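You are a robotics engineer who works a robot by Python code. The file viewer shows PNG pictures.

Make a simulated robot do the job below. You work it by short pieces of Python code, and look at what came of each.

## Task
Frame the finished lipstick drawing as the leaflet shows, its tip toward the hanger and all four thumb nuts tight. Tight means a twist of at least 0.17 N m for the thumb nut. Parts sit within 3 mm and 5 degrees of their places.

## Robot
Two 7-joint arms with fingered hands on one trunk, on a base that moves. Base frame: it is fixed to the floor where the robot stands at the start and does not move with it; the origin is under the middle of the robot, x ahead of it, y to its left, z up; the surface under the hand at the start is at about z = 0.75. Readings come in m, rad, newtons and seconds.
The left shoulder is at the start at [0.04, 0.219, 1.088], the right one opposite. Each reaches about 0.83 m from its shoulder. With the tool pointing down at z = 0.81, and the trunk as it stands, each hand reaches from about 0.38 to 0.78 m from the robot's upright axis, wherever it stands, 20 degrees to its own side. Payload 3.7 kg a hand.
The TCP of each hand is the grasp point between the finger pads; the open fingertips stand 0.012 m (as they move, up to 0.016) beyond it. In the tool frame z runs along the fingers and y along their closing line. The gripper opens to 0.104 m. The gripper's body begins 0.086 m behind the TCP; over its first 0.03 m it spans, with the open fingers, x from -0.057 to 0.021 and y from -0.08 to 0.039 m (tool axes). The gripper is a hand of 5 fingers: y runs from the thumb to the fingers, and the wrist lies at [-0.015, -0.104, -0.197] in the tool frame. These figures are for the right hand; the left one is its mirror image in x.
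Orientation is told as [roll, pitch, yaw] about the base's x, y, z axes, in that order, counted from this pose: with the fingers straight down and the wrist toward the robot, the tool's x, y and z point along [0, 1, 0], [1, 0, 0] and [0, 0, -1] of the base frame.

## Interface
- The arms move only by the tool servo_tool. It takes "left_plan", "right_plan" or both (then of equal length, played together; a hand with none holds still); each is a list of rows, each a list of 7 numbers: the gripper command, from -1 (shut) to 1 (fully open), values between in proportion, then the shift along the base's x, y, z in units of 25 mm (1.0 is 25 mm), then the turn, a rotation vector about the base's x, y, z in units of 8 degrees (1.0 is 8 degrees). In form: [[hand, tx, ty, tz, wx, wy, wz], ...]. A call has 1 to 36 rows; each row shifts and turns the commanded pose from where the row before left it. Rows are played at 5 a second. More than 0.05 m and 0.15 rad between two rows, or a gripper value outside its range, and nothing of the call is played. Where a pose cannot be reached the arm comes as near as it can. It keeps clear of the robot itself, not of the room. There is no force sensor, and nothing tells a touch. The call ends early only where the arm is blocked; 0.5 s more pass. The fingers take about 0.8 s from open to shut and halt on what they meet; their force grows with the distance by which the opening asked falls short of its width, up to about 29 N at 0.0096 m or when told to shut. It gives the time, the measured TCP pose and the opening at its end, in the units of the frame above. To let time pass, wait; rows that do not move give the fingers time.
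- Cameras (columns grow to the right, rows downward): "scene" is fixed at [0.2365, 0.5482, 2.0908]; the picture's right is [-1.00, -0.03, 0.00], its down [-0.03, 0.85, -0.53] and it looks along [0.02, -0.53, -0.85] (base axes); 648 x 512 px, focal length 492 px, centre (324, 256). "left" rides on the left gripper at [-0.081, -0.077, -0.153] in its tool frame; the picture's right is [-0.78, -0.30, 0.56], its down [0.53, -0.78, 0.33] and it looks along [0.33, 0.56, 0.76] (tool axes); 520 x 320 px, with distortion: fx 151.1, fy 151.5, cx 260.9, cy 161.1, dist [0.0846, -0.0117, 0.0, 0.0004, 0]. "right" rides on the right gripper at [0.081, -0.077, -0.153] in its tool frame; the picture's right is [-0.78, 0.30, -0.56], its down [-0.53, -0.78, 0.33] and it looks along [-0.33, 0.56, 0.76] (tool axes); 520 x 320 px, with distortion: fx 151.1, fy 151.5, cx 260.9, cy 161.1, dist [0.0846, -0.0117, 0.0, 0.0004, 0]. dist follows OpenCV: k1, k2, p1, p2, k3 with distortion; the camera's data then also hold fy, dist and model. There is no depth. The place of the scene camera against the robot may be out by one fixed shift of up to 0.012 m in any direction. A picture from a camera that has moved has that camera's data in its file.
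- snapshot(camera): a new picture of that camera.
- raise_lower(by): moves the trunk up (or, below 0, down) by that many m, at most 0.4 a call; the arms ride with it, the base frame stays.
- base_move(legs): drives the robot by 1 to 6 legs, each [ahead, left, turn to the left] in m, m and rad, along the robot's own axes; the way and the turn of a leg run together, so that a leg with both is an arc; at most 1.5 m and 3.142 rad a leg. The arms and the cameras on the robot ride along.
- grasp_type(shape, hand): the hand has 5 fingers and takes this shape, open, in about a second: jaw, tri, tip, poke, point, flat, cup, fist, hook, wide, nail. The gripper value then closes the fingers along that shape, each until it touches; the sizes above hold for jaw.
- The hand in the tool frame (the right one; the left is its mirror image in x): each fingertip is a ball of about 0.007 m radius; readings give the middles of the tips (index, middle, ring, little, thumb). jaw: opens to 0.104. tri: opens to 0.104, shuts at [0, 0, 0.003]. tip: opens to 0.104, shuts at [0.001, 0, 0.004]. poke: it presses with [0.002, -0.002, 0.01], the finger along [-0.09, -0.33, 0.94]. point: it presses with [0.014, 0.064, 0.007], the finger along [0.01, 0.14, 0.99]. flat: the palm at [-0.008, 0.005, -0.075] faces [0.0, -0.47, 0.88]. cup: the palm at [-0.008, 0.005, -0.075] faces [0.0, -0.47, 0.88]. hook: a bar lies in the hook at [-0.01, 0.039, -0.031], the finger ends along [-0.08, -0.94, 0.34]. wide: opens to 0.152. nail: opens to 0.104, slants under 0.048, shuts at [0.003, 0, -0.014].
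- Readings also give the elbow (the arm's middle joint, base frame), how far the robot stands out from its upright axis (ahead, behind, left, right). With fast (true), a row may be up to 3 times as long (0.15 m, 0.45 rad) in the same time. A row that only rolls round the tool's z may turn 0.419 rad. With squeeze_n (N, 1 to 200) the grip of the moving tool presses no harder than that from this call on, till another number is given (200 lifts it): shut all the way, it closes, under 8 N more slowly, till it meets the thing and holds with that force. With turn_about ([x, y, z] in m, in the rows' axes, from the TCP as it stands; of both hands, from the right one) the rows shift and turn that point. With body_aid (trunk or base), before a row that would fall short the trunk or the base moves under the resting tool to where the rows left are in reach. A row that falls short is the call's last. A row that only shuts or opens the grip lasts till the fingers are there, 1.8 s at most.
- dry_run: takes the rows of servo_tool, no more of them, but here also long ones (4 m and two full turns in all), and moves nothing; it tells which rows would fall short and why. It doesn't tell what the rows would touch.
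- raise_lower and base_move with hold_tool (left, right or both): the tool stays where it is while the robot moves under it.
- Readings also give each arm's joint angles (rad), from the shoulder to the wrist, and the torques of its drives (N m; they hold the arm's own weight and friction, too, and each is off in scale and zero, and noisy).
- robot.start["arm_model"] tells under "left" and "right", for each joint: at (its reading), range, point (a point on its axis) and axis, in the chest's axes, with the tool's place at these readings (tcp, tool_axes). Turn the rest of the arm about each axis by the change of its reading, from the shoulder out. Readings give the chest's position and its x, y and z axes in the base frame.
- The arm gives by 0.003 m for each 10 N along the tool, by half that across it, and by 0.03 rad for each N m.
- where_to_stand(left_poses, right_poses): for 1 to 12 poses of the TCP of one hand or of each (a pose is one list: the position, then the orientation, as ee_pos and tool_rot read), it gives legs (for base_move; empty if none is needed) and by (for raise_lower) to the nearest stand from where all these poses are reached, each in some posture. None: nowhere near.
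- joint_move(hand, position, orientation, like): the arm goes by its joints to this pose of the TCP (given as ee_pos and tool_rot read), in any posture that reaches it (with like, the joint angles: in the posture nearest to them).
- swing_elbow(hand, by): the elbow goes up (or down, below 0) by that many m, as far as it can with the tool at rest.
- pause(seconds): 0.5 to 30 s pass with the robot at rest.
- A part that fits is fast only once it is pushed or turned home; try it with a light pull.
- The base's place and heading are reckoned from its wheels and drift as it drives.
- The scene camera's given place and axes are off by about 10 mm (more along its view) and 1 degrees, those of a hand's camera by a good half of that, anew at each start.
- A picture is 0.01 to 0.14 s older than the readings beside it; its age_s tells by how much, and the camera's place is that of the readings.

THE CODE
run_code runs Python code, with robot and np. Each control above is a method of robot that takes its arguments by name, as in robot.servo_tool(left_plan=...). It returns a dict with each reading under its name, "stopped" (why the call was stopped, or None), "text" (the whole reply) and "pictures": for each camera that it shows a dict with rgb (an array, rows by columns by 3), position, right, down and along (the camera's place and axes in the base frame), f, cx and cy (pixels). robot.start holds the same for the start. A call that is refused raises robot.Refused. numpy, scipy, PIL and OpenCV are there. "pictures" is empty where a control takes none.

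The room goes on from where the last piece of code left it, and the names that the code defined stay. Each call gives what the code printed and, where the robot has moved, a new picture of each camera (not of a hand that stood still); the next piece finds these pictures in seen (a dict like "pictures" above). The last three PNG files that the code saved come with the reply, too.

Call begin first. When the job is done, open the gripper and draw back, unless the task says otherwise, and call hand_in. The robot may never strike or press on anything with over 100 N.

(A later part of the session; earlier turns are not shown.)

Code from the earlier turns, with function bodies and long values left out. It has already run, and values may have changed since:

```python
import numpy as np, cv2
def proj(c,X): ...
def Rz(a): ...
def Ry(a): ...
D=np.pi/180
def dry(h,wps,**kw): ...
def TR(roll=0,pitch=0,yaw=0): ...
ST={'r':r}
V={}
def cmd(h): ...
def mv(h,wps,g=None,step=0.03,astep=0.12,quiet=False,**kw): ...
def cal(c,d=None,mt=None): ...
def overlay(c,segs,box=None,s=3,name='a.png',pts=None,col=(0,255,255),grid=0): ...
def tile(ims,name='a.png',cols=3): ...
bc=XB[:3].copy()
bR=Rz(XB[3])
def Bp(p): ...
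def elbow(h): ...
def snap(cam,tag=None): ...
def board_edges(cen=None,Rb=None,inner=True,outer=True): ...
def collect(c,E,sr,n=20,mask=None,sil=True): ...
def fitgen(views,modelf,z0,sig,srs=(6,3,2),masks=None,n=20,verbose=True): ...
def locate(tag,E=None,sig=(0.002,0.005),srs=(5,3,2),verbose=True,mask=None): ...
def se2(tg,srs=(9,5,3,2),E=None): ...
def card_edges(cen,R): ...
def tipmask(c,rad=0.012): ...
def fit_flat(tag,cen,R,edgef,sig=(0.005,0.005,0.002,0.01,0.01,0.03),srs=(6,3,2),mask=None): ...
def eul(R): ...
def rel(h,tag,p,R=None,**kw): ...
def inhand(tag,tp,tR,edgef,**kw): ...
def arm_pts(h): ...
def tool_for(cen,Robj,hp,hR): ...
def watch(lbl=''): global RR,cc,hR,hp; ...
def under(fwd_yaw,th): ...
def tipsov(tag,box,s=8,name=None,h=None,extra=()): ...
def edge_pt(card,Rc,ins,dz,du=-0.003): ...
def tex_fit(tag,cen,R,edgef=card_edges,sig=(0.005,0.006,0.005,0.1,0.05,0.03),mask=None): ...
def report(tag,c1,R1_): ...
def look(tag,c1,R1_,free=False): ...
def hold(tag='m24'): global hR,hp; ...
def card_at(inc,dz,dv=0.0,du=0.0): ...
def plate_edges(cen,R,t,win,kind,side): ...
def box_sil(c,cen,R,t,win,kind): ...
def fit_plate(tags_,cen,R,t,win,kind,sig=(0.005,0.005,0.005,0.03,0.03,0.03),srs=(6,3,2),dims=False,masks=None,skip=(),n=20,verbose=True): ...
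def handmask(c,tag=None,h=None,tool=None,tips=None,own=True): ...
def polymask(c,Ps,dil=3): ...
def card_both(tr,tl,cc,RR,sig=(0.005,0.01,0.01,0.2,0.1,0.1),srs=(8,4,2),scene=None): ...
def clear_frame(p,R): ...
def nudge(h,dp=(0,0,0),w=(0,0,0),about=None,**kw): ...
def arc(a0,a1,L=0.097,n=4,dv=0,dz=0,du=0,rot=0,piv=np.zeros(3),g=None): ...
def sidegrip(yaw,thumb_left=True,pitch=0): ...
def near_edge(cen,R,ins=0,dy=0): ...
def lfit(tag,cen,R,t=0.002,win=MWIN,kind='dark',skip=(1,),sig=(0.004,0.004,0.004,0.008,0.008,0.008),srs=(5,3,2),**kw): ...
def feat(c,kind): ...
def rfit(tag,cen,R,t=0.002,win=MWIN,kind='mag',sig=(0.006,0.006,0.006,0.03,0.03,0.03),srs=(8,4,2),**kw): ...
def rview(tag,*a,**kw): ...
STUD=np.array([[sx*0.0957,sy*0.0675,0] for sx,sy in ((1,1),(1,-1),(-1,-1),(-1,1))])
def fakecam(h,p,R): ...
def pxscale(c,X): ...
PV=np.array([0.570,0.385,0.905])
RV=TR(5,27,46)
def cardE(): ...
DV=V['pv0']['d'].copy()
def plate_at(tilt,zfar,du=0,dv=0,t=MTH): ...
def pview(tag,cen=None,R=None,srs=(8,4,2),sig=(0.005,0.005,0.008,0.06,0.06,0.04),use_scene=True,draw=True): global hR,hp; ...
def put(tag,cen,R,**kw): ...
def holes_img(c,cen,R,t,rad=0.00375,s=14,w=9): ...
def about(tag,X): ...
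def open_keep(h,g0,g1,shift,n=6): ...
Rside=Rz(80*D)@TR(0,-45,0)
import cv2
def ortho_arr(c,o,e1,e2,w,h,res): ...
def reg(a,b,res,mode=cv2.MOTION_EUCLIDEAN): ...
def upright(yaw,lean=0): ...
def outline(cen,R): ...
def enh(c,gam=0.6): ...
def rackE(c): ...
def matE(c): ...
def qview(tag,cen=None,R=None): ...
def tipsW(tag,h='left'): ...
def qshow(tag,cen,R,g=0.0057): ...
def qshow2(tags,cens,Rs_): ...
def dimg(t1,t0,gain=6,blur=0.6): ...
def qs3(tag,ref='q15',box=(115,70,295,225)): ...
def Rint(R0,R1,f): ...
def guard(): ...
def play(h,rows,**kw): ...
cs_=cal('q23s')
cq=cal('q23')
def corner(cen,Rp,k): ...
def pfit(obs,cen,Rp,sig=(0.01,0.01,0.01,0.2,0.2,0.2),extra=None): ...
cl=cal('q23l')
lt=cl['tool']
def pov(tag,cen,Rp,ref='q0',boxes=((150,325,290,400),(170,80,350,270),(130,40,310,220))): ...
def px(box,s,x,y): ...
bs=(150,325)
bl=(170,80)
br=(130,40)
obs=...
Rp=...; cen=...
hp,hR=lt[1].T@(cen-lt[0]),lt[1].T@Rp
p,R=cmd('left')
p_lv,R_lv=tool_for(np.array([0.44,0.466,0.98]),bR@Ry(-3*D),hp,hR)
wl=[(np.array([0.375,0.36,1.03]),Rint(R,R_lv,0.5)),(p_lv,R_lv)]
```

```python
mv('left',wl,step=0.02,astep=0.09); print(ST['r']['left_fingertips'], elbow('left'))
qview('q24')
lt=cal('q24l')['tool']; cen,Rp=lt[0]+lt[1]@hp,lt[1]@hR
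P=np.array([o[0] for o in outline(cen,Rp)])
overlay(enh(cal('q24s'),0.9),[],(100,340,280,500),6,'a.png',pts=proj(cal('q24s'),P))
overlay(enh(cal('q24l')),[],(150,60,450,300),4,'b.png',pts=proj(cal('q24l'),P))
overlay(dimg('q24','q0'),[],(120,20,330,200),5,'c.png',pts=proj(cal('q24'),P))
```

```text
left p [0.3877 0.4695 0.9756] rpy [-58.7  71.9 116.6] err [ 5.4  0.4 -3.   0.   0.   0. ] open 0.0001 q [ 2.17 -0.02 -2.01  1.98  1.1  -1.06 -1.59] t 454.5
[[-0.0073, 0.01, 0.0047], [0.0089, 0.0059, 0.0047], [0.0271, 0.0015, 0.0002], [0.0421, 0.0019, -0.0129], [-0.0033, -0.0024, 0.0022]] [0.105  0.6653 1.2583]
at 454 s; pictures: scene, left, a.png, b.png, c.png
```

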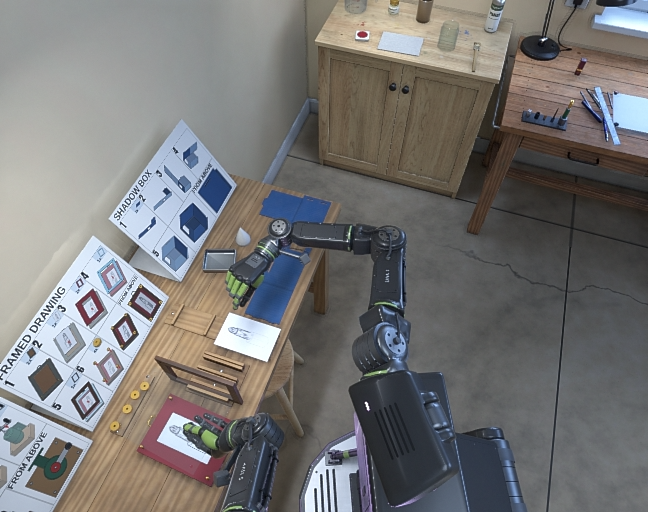

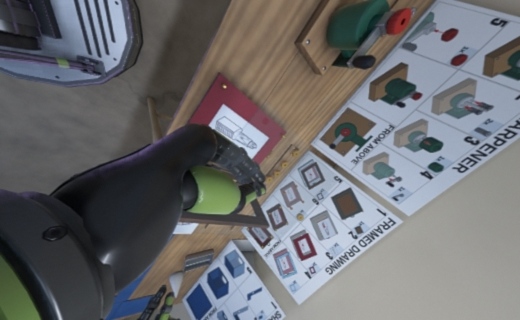

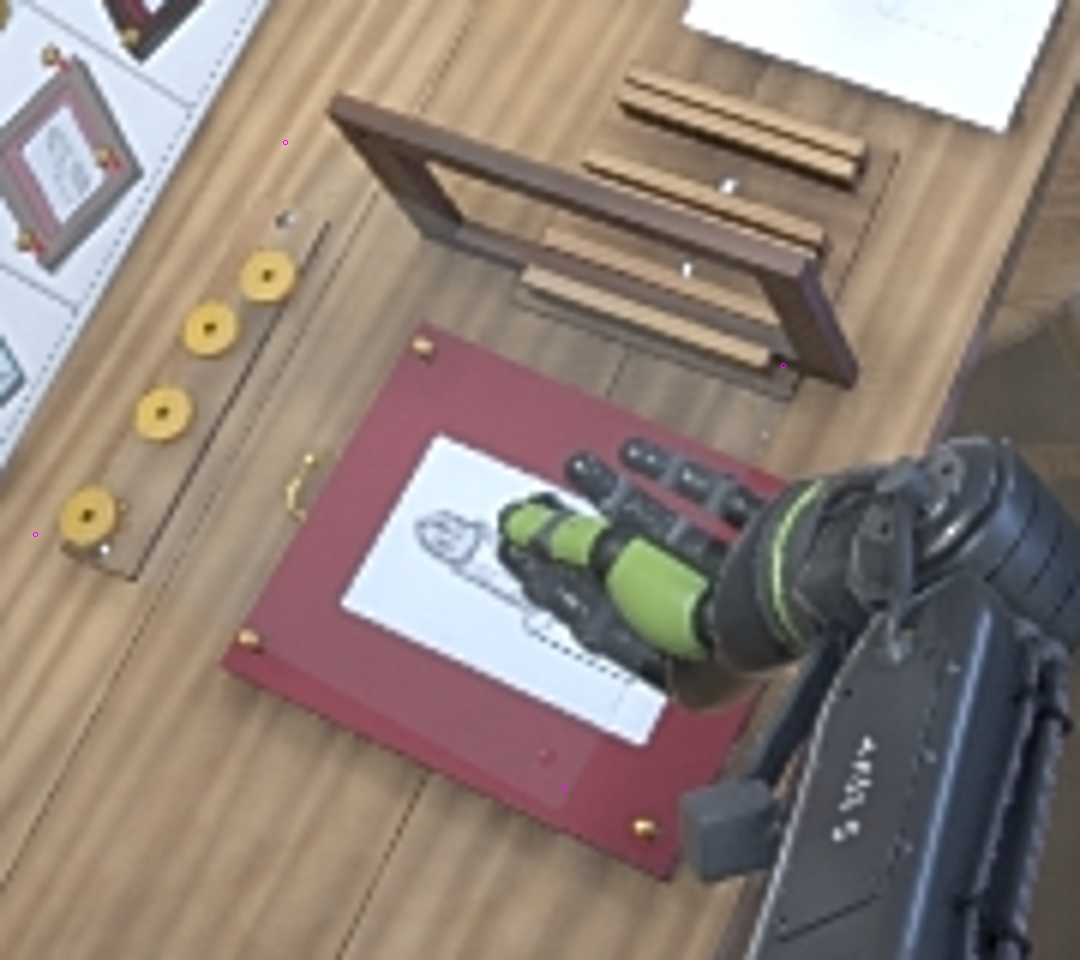

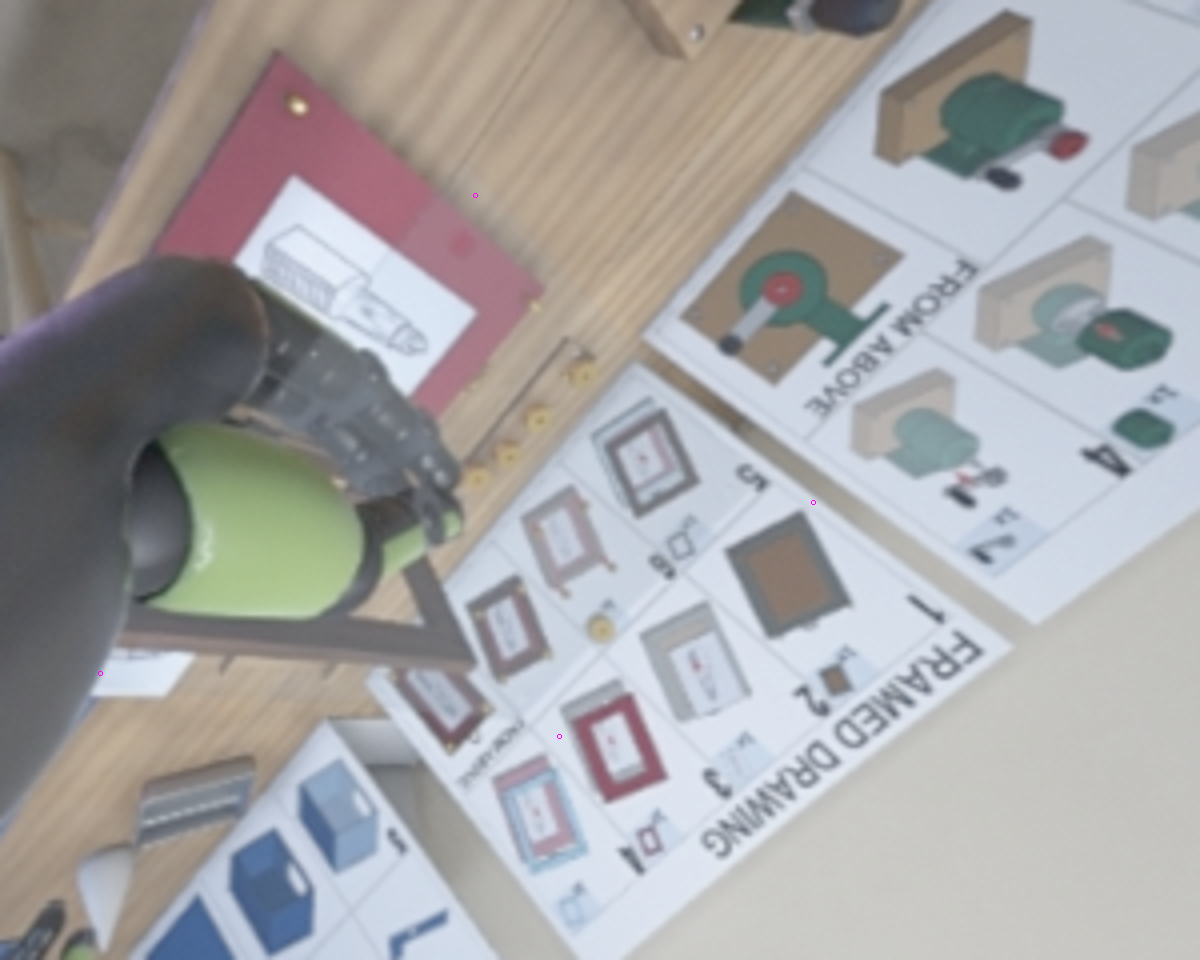

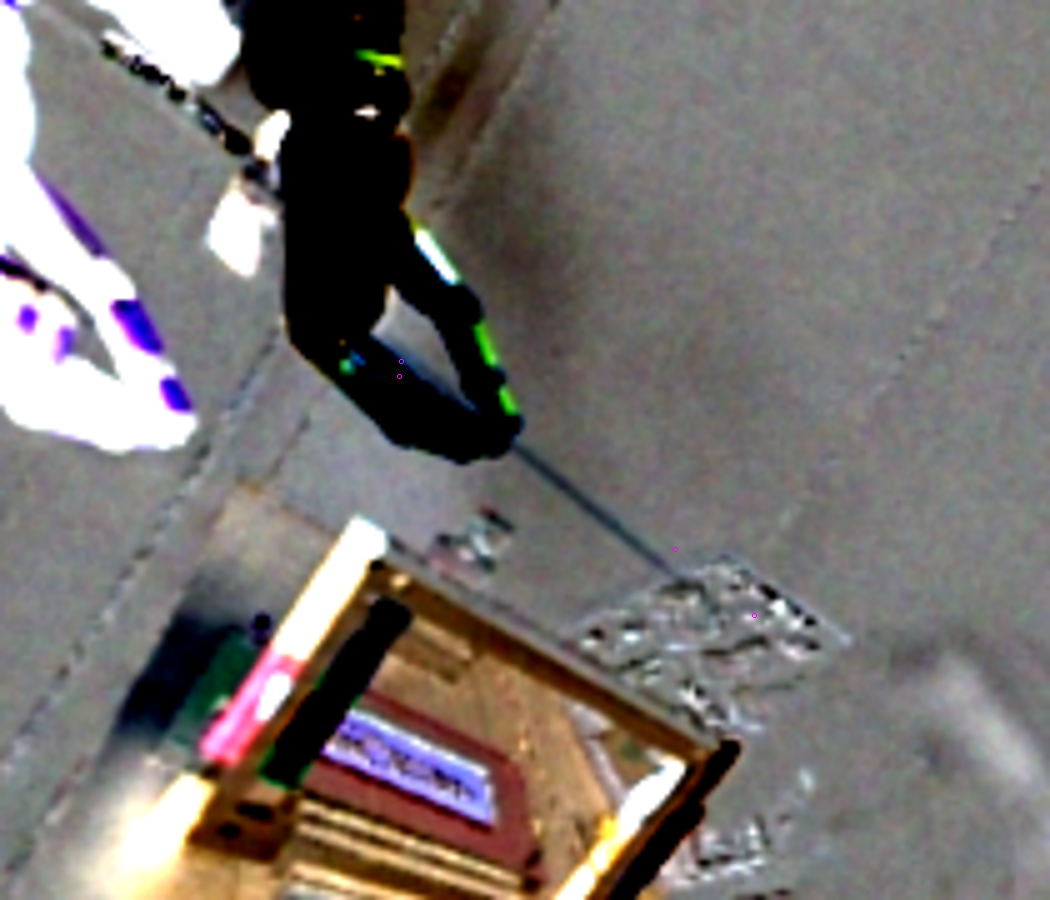

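```python
overlay(dimg('q24s','q23s',7),[],(90,340,280,500),6,'a.png',pts=proj(cal('q24s'),P))
ims=[overlay(dimg(t+'s',ref,6),[],(150,325,290,410),6,None) for t,ref in (('q11','q24s'),('q21','q24s'),('q23','q24s'),('q1','q24s'))]
tile(ims,'b.png',2)
```

```text
at 454 s; pictures: a.png, b.png
```

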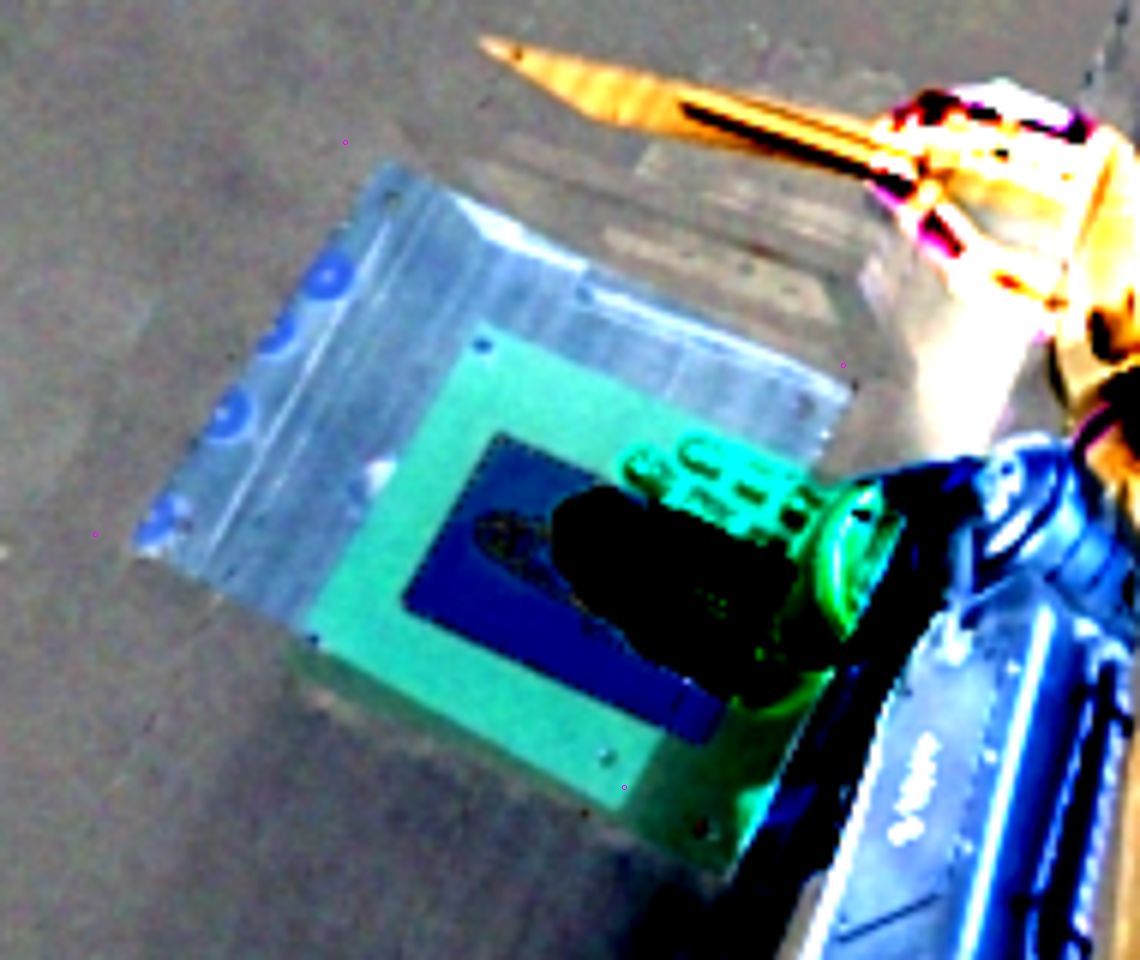

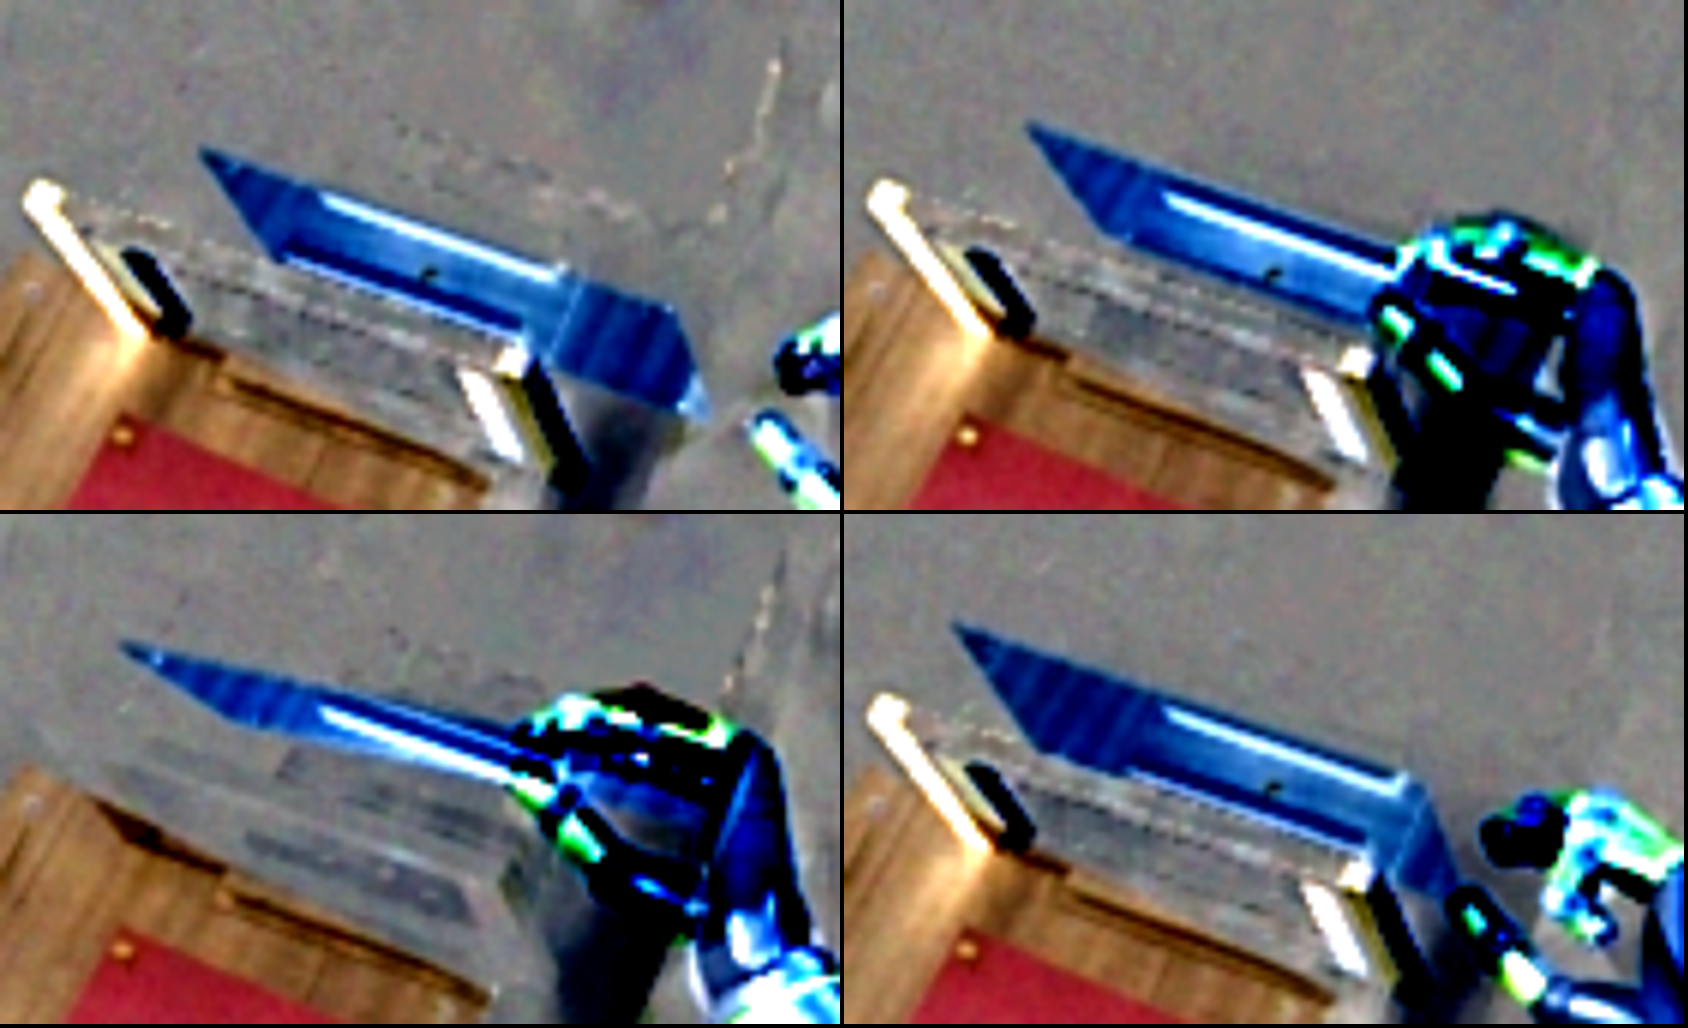

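```python
cs_=cal('q24s'); cq=cal('q24'); b0=(90,340)
obs=[(cs_,'FL',px(b0,6,130,548)),(cs_,'FR',px(b0,6,388,158)),(cs_,'NR',px(b0,6,853,392)),(cs_,'NL',px(b0,6,618,808)),
     (cq,('NR','FR'),px((120,20),5,670,572)),(cq,('NL','FL'),px((120,20),5,640,545))]
cen,Rp=pfit(obs,cen,Rp,extra=lambda c_,R_:[(R_[:,2]@(lt[0]+lt[1]@[0,0.0025,0.003]-c_))/0.002])
hp,hR=lt[1].T@(cen-lt[0]),lt[1].T@Rp
print(cen,eul(Rp),hp,np.round(hR,3))
pa,Ra=tool_for(np.array([0.365,0.60,0.95]),Rz(45*D)@Ry(2*D),hp,hR)
print(pa,dry('left',[(pa,Ra)]),Bp(pa))
print(clear_frame(PV,RV))
wpb=[([0.45,0.14,1.0],Rside),([0.53,0.27,1.02],Rz(60*D)@TR(0,-10,0)),([0.570,0.385,1.0],RV),(PV,RV)]
print(dry('right',wpb))
```

```text
res px [-0.6 -0.9 -0.7  0.1  0.7 -0.2  0.5  0.7  0.5  0.9 -0.6]
[0.4349 0.4685 0.9735] [-1.9   2.31 -1.97] [-0.0033 -0.0038  0.0498] [[-0.057 -0.952 -0.3  ]
 [-0.11   0.304 -0.946]
 [ 0.992 -0.021 -0.122]]
[0.3304 0.564  0.9532] every row is in reach
left fingertips at the last pose, as now bent (base frame): [[0.516, 0.413, 0.943], [0.521, 0.398, 0.943], [0.525, 0.379, 0.943], [0.517, 0.361, 0.939], [0.518, 0.406, 0.955]] [0.514  0.4044 0.9532]
[ 82 109 119 131  68  99 110 123  71 101 112 125 164 160 161 166]
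every row is in reach
right fingertips at the last pose, as now bent (base frame): [[0.681, 0.155, 0.895], [0.691, 0.146, 0.948], [0.699, 0.13, 0.956], [0.705, 0.12, 0.961], [0.656, 0.144, 0.91]]
at 454 s; pictures: scene
```

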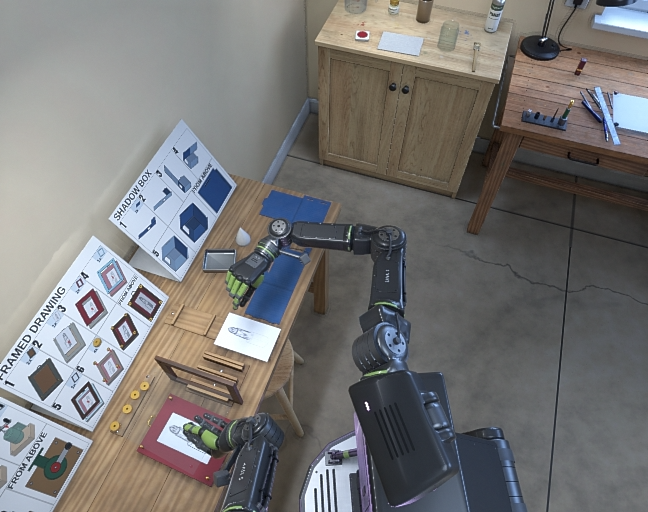

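```python
mv('left',[(pa,Ra)],step=0.02,astep=0.08); print(elbow('left'),ST['r']['left_fingertips'])
mv('right',wpb[:3],step=0.03,astep=0.12)
mv('right',wpb[3:],step=0.02)
snap('right','w0'); snap('left','w0l'); snap('scene','w0s')
c=cal('w0'); lt=cal('w0l')['tool']; cen,Rp=lt[0]+lt[1]@hp,lt[1]@hR
mk=handmask(c,'w0')|handmask(c,'w0l','left',lt)|polymask(c,[np.array([o[0] for o in outline(cen,Rp)])],dil=6)
_=locate('w0',E=matE(c),sig=(0.003,0.006),mask=mk); c=cal('w0'); print(V['w0']['d'],DV)
overlay(c,[e[2:4] for e in matE(c)]+outline(cen,Rp),(10,20,290,260),5,'a.png',pts=proj(c,bc+(STUD+[0,0,0.0254])@bR.T))
```

```text
left p [0.335  0.5654 0.9507] rpy [-61.6  70.6 161. ] err [ 4.7  1.4 -2.5 -0.3 -0.2  0.2] open 0.0001 q [ 1.7  -0.03 -1.71  1.81  1.08 -1.97 -1.27] t 457.1
[0.1525 0.685  1.124 ] [[-0.0073, 0.01, 0.0047], [0.011, 0.0049, 0.0044], [0.0281, 0.0012, -0.0001], [0.0421, 0.0019, -0.0129], [-0.0033, -0.0024, 0.0022]]
right p [0.5709 0.3878 1.0024] rpy [ 4.9 27.1 45.9] err [ 0.9  2.8  2.4 -0.1  0.  -0.1] open 0.0132 q [ 1.93  0.5  -1.88  0.79  1.96 -1.53 -0.02] t 461.2
right p [0.5709 0.3841 0.9055] rpy [ 4.9 27.1 45.9] err [ 0.9 -0.9  0.5 -0.1  0.  -0.1] open 0.0132 q [ 1.8   0.57 -1.93  0.94  1.94 -1.32  0.03] t 463.2
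Traceback (most recent call last):
  File "code131", line 7, in <module>
    mk=handmask(c,'w0')|handmask(c,'w0l','left',lt)|polymask(c,[np.array([o[0] for o in outline(cen,Rp)])],dil=6)
                                                    ~~~~~~~~^^^^^^^^^^^^^^^^^^^^^^^^^^^^^^^^^^^^^^^^^^^^^^^^^^^^^
  File "code58", line 23, in polymask
    X=np.concatenate([Ps[i]+np.linspace(0,1,12)[:,None]*(Ps[(i+1)%len(Ps)]-Ps[i]) for i in range(len(Ps))])
                            ~~~~~~~~~~~~~~~~~~~~~~~~~~~^^~~~~~~~~~~~~~~~~~~~~~~~~
ValueError: operands could not be broadcast together with shapes (12,1) (4,3)
at 463 s; pictures: scene, right, left
```

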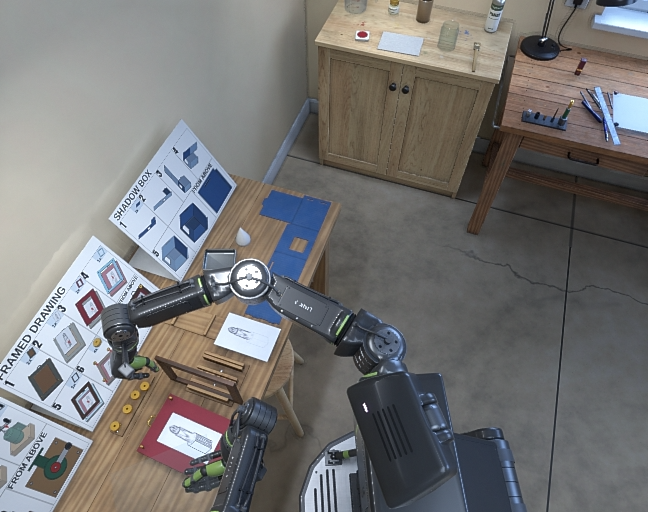

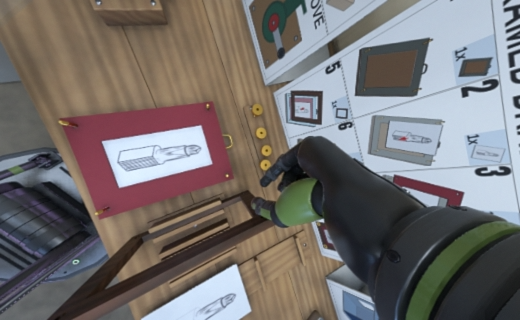

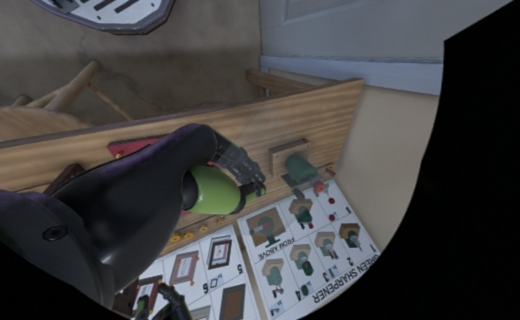

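```python
c=cal('w0')
mk=handmask(c,'w0')
_=locate('w0',E=matE(c),sig=(0.003,0.006),mask=mk); c=cal('w0'); print(V['w0']['d'],DV)
DV=np.array(V['w0']['d'])
ims=[]
for sd in STUD:
    X=bc+bR@(sd+[0,0,0.0254]); uv=proj(c,X)[0]; b=(int(uv[0])-14,int(uv[1])-14,int(uv[0])+15,int(uv[1])+15)
    ims.append(overlay(c,[(X,X-[0,0,0.024])],b,14,None))
tile(ims,'a.png',4)
# colour of the pane from the scene difference
cs1=cal('q24s'); a=cs1['rgb'].astype(float); b=cal('q23s')['rgb'].astype(float)
k=np.median((a.reshape(-1,3)+1)/(b.reshape(-1,3)+1),axis=0); a/=k
for (x0,y0) in [(270,520),(470,400),(450,590),(520,260),(560,720)]:
    i,j=int(340+y0/6),int(90+x0/6); print(np.round(b[i-1:i+2,j-1:j+2].mean((0,1))),np.round((a-b)[i-1:i+2,j-1:j+2].mean((0,1))))
```

```text
fit n 159 inl 0.99 med 0.12 sd [0.5 0.6 0.7 3.2 3.  1.2]
   w0 d mm [ 1.3 -0.3 -0.6] deg [ 0.22  0.15 -0.08]
[ 0.0013 -0.0003 -0.0006  0.0038  0.0026 -0.0015] [-0.0011 -0.0005  0.0012  0.0019 -0.0027 -0.0014]
[158. 134. 107.] [-7. -0.  7.]
[154.  71.  88.] [-8. 16. 13.]
[244. 255. 254.] [-28. -18.   0.]
[118. 100.  80.] [ 0.  8. 18.]
[150.  72.  89.] [-15.  11.   8.]
at 463 s; pictures: a.png
```

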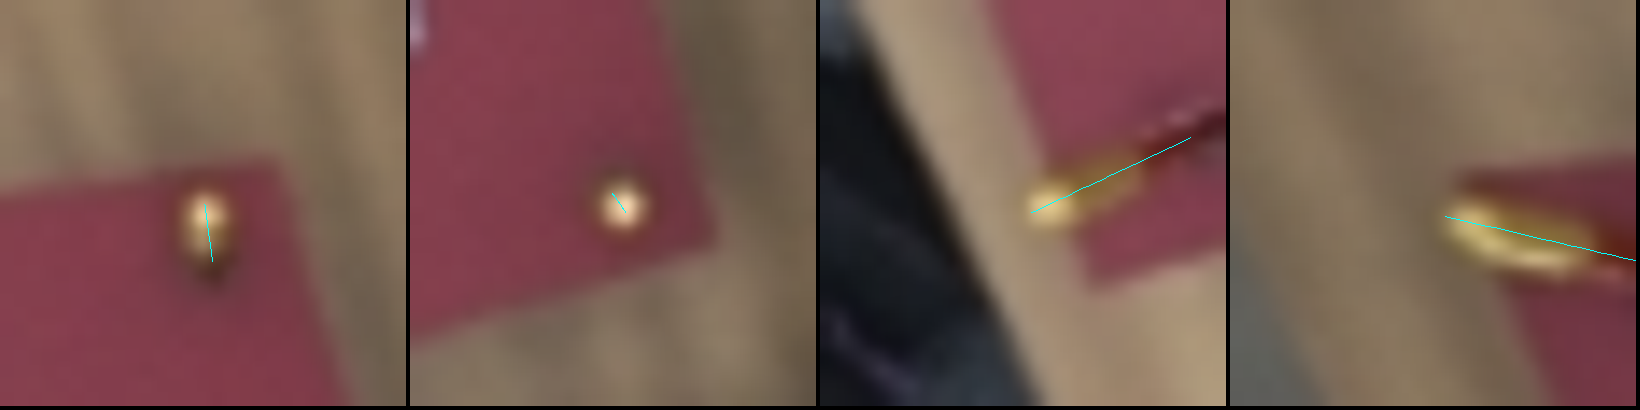

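```python
PT=0.002
c1,R1=plate_at(12,0.055,t=PT)
wl=[tool_for(np.array([0.37,0.53,0.93]),Rz(20*D)@Ry(4*D),hp,hR),tool_for(np.array([0.39,0.475,0.865]),bR@Ry(10*D),hp,hR),tool_for(c1,R1,hp,hR)]
print([np.round(w_[0],3) for w_ in wl]); print(dry('left',wl),Bp(wl[-1][0]))
mv('left',wl,step=0.018,astep=0.08); print(elbow('left'),ST['r']['left_fingertips'])
def wsnap(tag):
    snap('right',tag); snap('left',tag+'l'); snap('scene',tag+'s'); V[tag]['d']=DV
wsnap('w1')
lt=cal('w1l')['tool']; cen,Rp=lt[0]+lt[1]@hp,lt[1]@hR
P=np.array([o[0] for o in outline(cen,Rp)])
overlay(dimg('w1','w0',6),[],(0,40,280,260),5,'a.png',pts=proj(cal('w1'),P))
overlay(dimg('w1s','p15s',6),[],(110,360,270,500),7,'b.png',pts=proj(cal('w1s'),P))
overlay(cal('w1'),[],(0,40,280,260),5,'c.png')
```

```text
[array([0.324, 0.512, 0.935]), array([0.341, 0.473, 0.875]), array([0.396, 0.466, 0.854])]
every row is in reach
left fingertips at the last pose, as now bent (base frame): [[0.547, 0.296, 0.843], [0.539, 0.28, 0.843], [0.529, 0.265, 0.844], [0.511, 0.258, 0.843], [0.545, 0.289, 0.855]] [0.5387 0.2888 0.8539]
left p [0.3982 0.4648 0.8505] rpy [-40.4  64.9 136.2] err [ 2.1 -0.8 -3.4 -0.4 -0.1 -0.1] open 0.0001 q [ 1.6  -0.03 -1.87  1.77  0.88 -1.36 -1.84] t 466.8
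[0.152  0.6875 1.0927] [[-0.0073, 0.01, 0.0047], [0.0139, 0.0048, 0.0035], [0.0271, 0.0015, 0.0007], [0.0421, 0.0019, -0.0129], [-0.0033, -0.0024, 0.0022]]
at 467 s; pictures: scene, left, a.png, b.png, c.png
```

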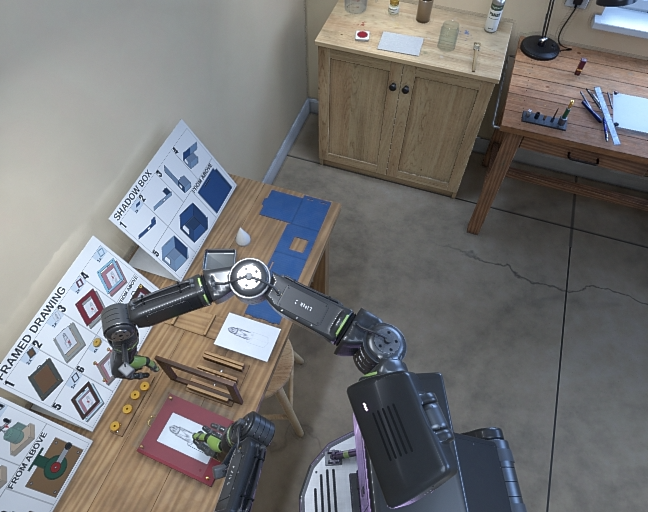

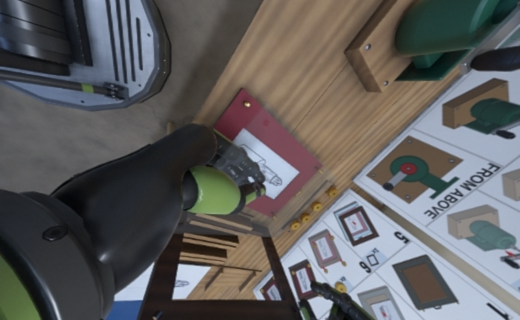

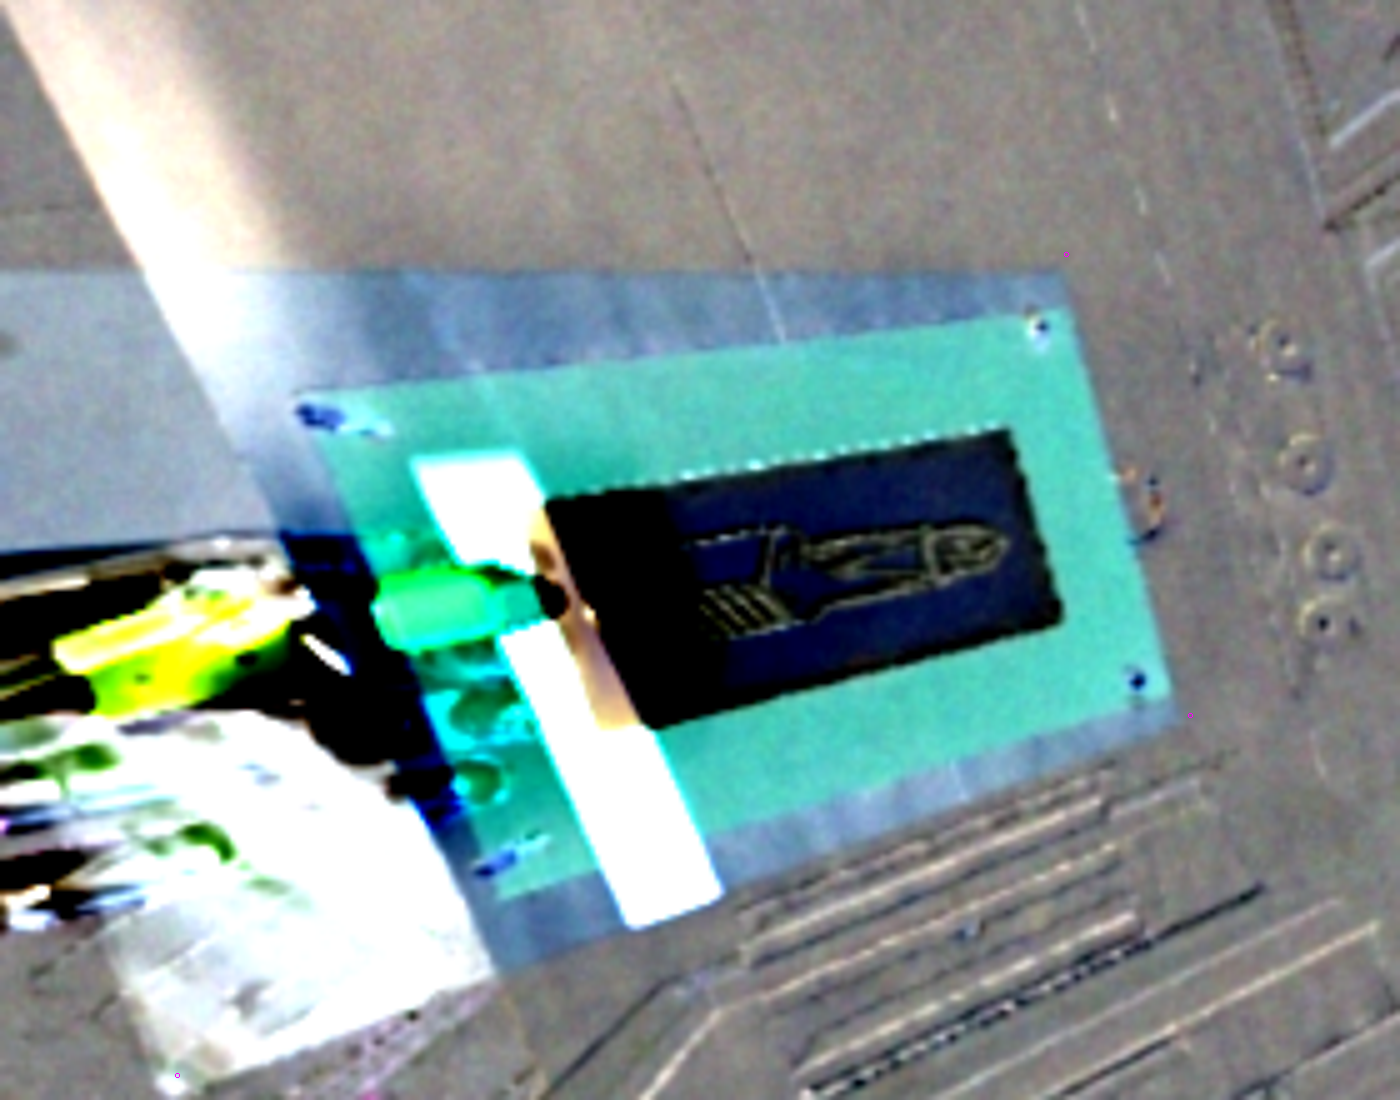

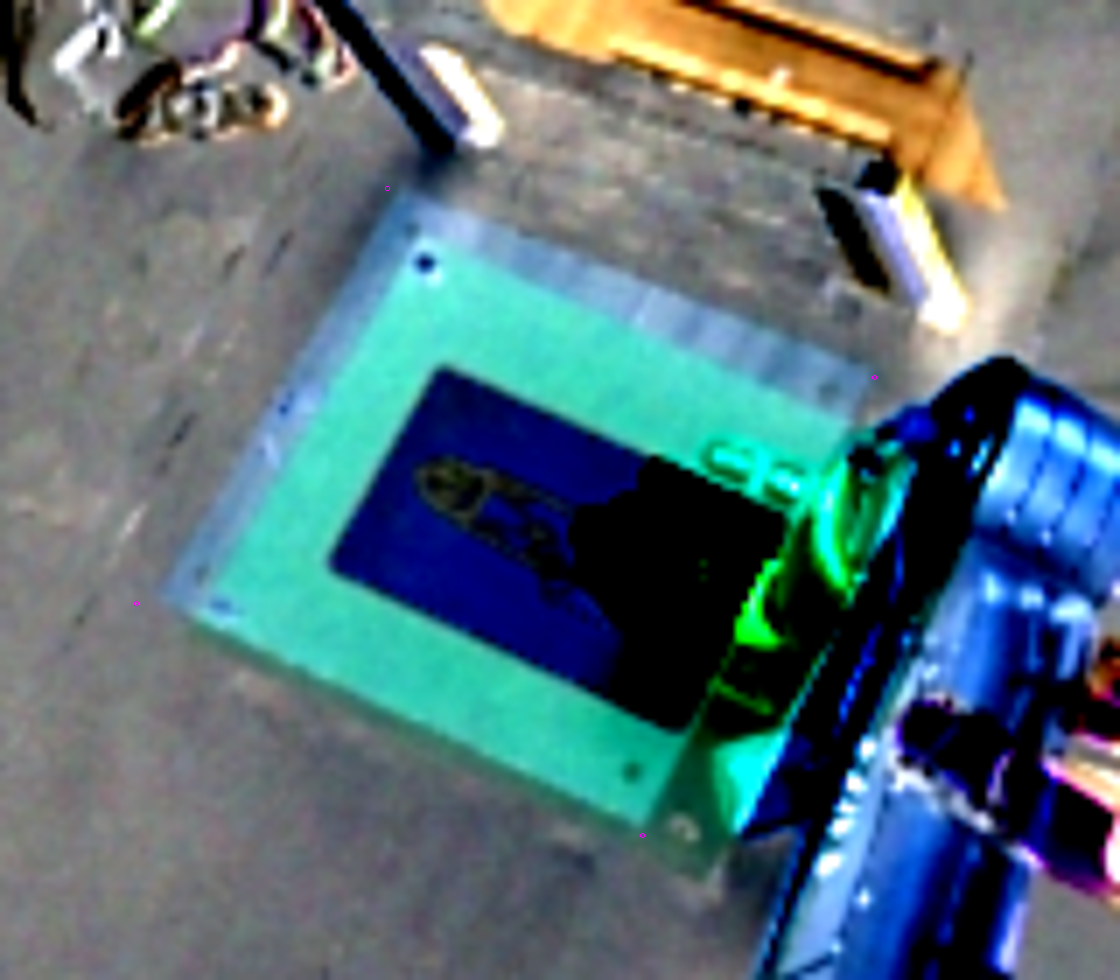

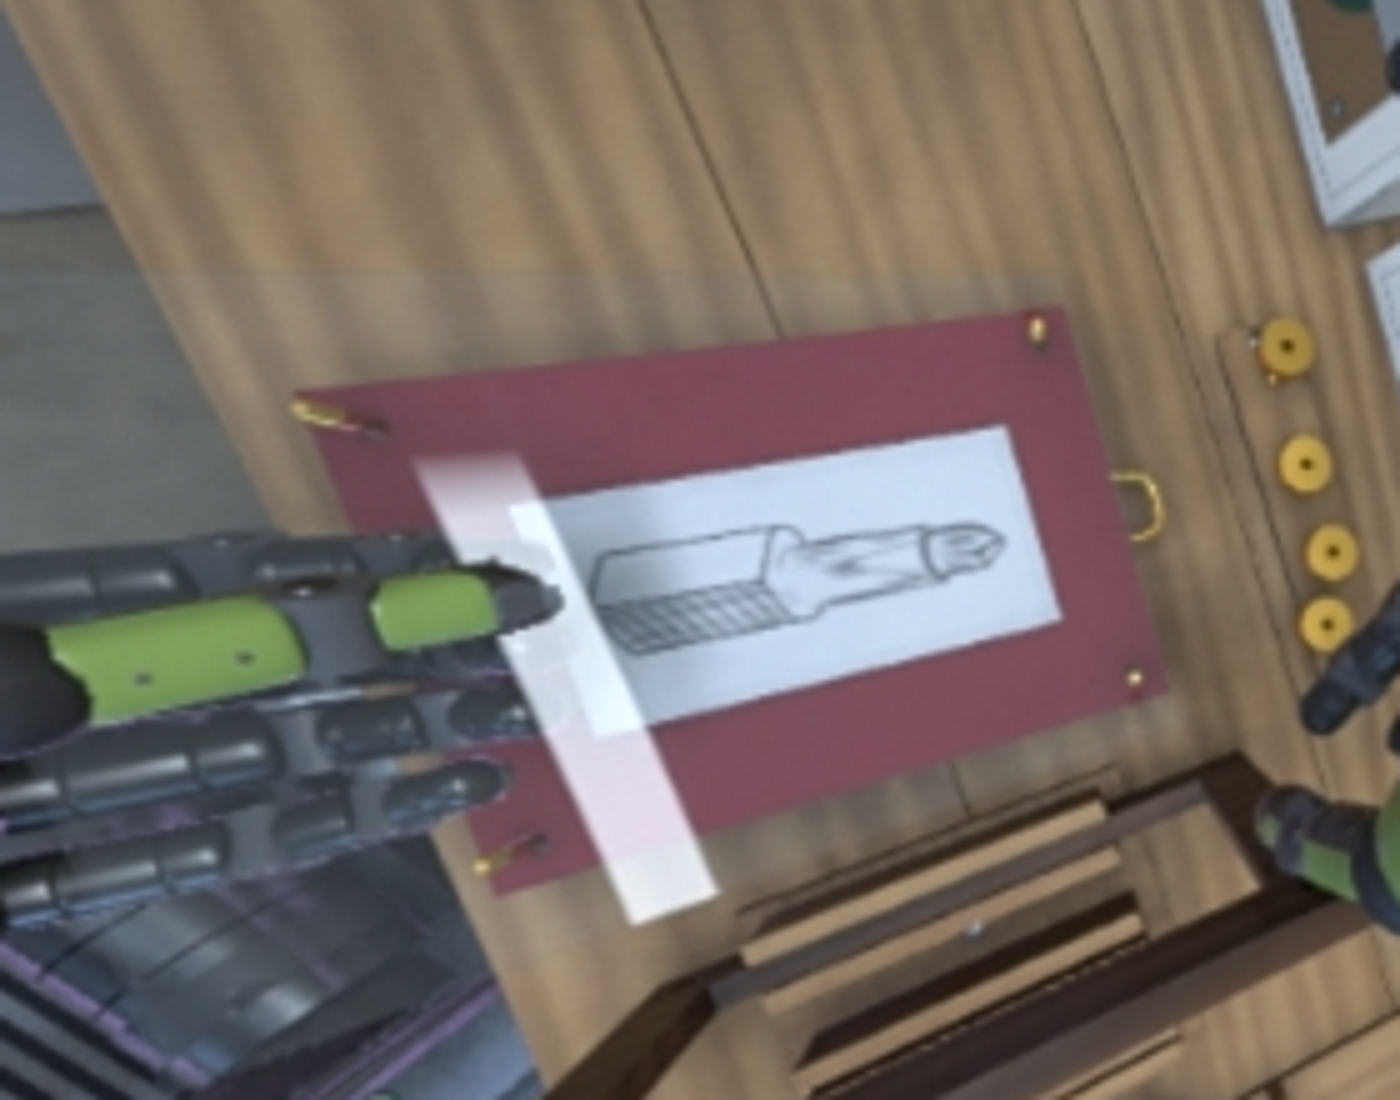

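```python
def aligned(tag,ref,keepout):
    a=cal(tag)['rgb'].astype(np.float32); b=cal(ref)['rgb'].astype(np.float32); ok=(~keepout).astype(np.uint8)
    if cal(tag)['cam']!='scene':
        ga=a.mean(2); gb=b.mean(2); ga=ga-cv2.GaussianBlur(ga,(0,0),4); gb=gb-cv2.GaussianBlur(gb,(0,0),4)
        W=np.eye(2,3,dtype=np.float32)
        _,W=cv2.findTransformECC(gb,ga,W,cv2.MOTION_EUCLIDEAN,(3,100,1e-6),ok,1)
        a=cv2.warpAffine(a,W,a.shape[1::-1],flags=cv2.INTER_CUBIC|cv2.WARP_INVERSE_MAP,borderMode=cv2.BORDER_REPLICATE)   # into the reference's pixels
    k=np.median((a[ok>0]+1)/(b[ok>0]+1),axis=0)
    return a/k,b
PC={}
def amap(tag,ref,cen,Rp,lt,est=False):
    c=dict(cal(ref)); P=np.array([o[0] for o in outline(cen,Rp)])
    pm=polymask(c,P,dil=10); key=c['cam']
    if key=='scene': ko=pm|handmask(c,tag[:-1]+'l','left',lt); ko[:300]=True; ko[:,300:]=True
    else: ko=pm|handmask(c,ref)|handmask(c,tag+'l','left',lt)
    a,b=aligned(tag,ref,ko); d=cv2.GaussianBlur(a-b,(0,0),0.5); b=cv2.GaussianBlur(b,(0,0),0.5)
    if est or key not in PC:
        Pin=np.array([cen+Rp@[x_,y_,0] for x_,y_ in ((0.1,0.072),(0.1,-0.072),(0.0,-0.072),(0.0,0.072))])
        m=polymask(c,Pin,dil=1)&(b.max(2)<180)
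        al=0.2; PC[key]=np.median(b[m]+d[m]/al,axis=0); print(key,'C',PC[key])
    e=0.2*(PC[key]-b); s=b*0.06; n2=2.0**2
    ee=(e*e).sum(2)+n2*0.5; es=(e*s).sum(2); ss=(s*s).sum(2)+n2; ed=(e*d).sum(2); sd=(s*d).sum(2)
    A=(ed*ss-sd*es)/(ee*ss-es*es)
    c['rgb']=np.repeat(np.clip(60+130*np.clip(A,-0.4,1.4),0,255)[...,None],3,2).astype(np.uint8); c['img']=np.clip(a,0,255).astype(np.uint8)
    return c
ar=amap('w1','w0',cen,Rp,lt); as_=amap('w1s','p15s',cen,Rp,lt)
mks=[handmask(ar,'w0')|handmask(ar,'w1l','left',lt),handmask(as_,'w1l','left',lt)]
c2,R2=fit_plate([ar,as_],cen,Rp,0.0005,None,'~lum',masks=mks,sig=(0.005,0.005,0.008,0.06,0.06,0.04),srs=(6,3,2),n=40)
print(c2,eul(bR.T@R2))
overlay(ar,outline(c2,R2),(0,40,280,270),5,'a.png'); overlay(as_,outline(c2,R2),(110,360,270,500),6,'b.png')
```

```text
right C [ 99.6828 131.52   135.5388]
scene C [ 97.0151 138.5195 139.9174]
  fit n 244 inl 0.93 med 0.14 sd [0.2 0.1 0.1 2.5 2.9 1. ] 
[0.4436 0.4637 0.8375] [-1.11 13.49 -0.42]
at 467 s; pictures: a.png, b.png
```

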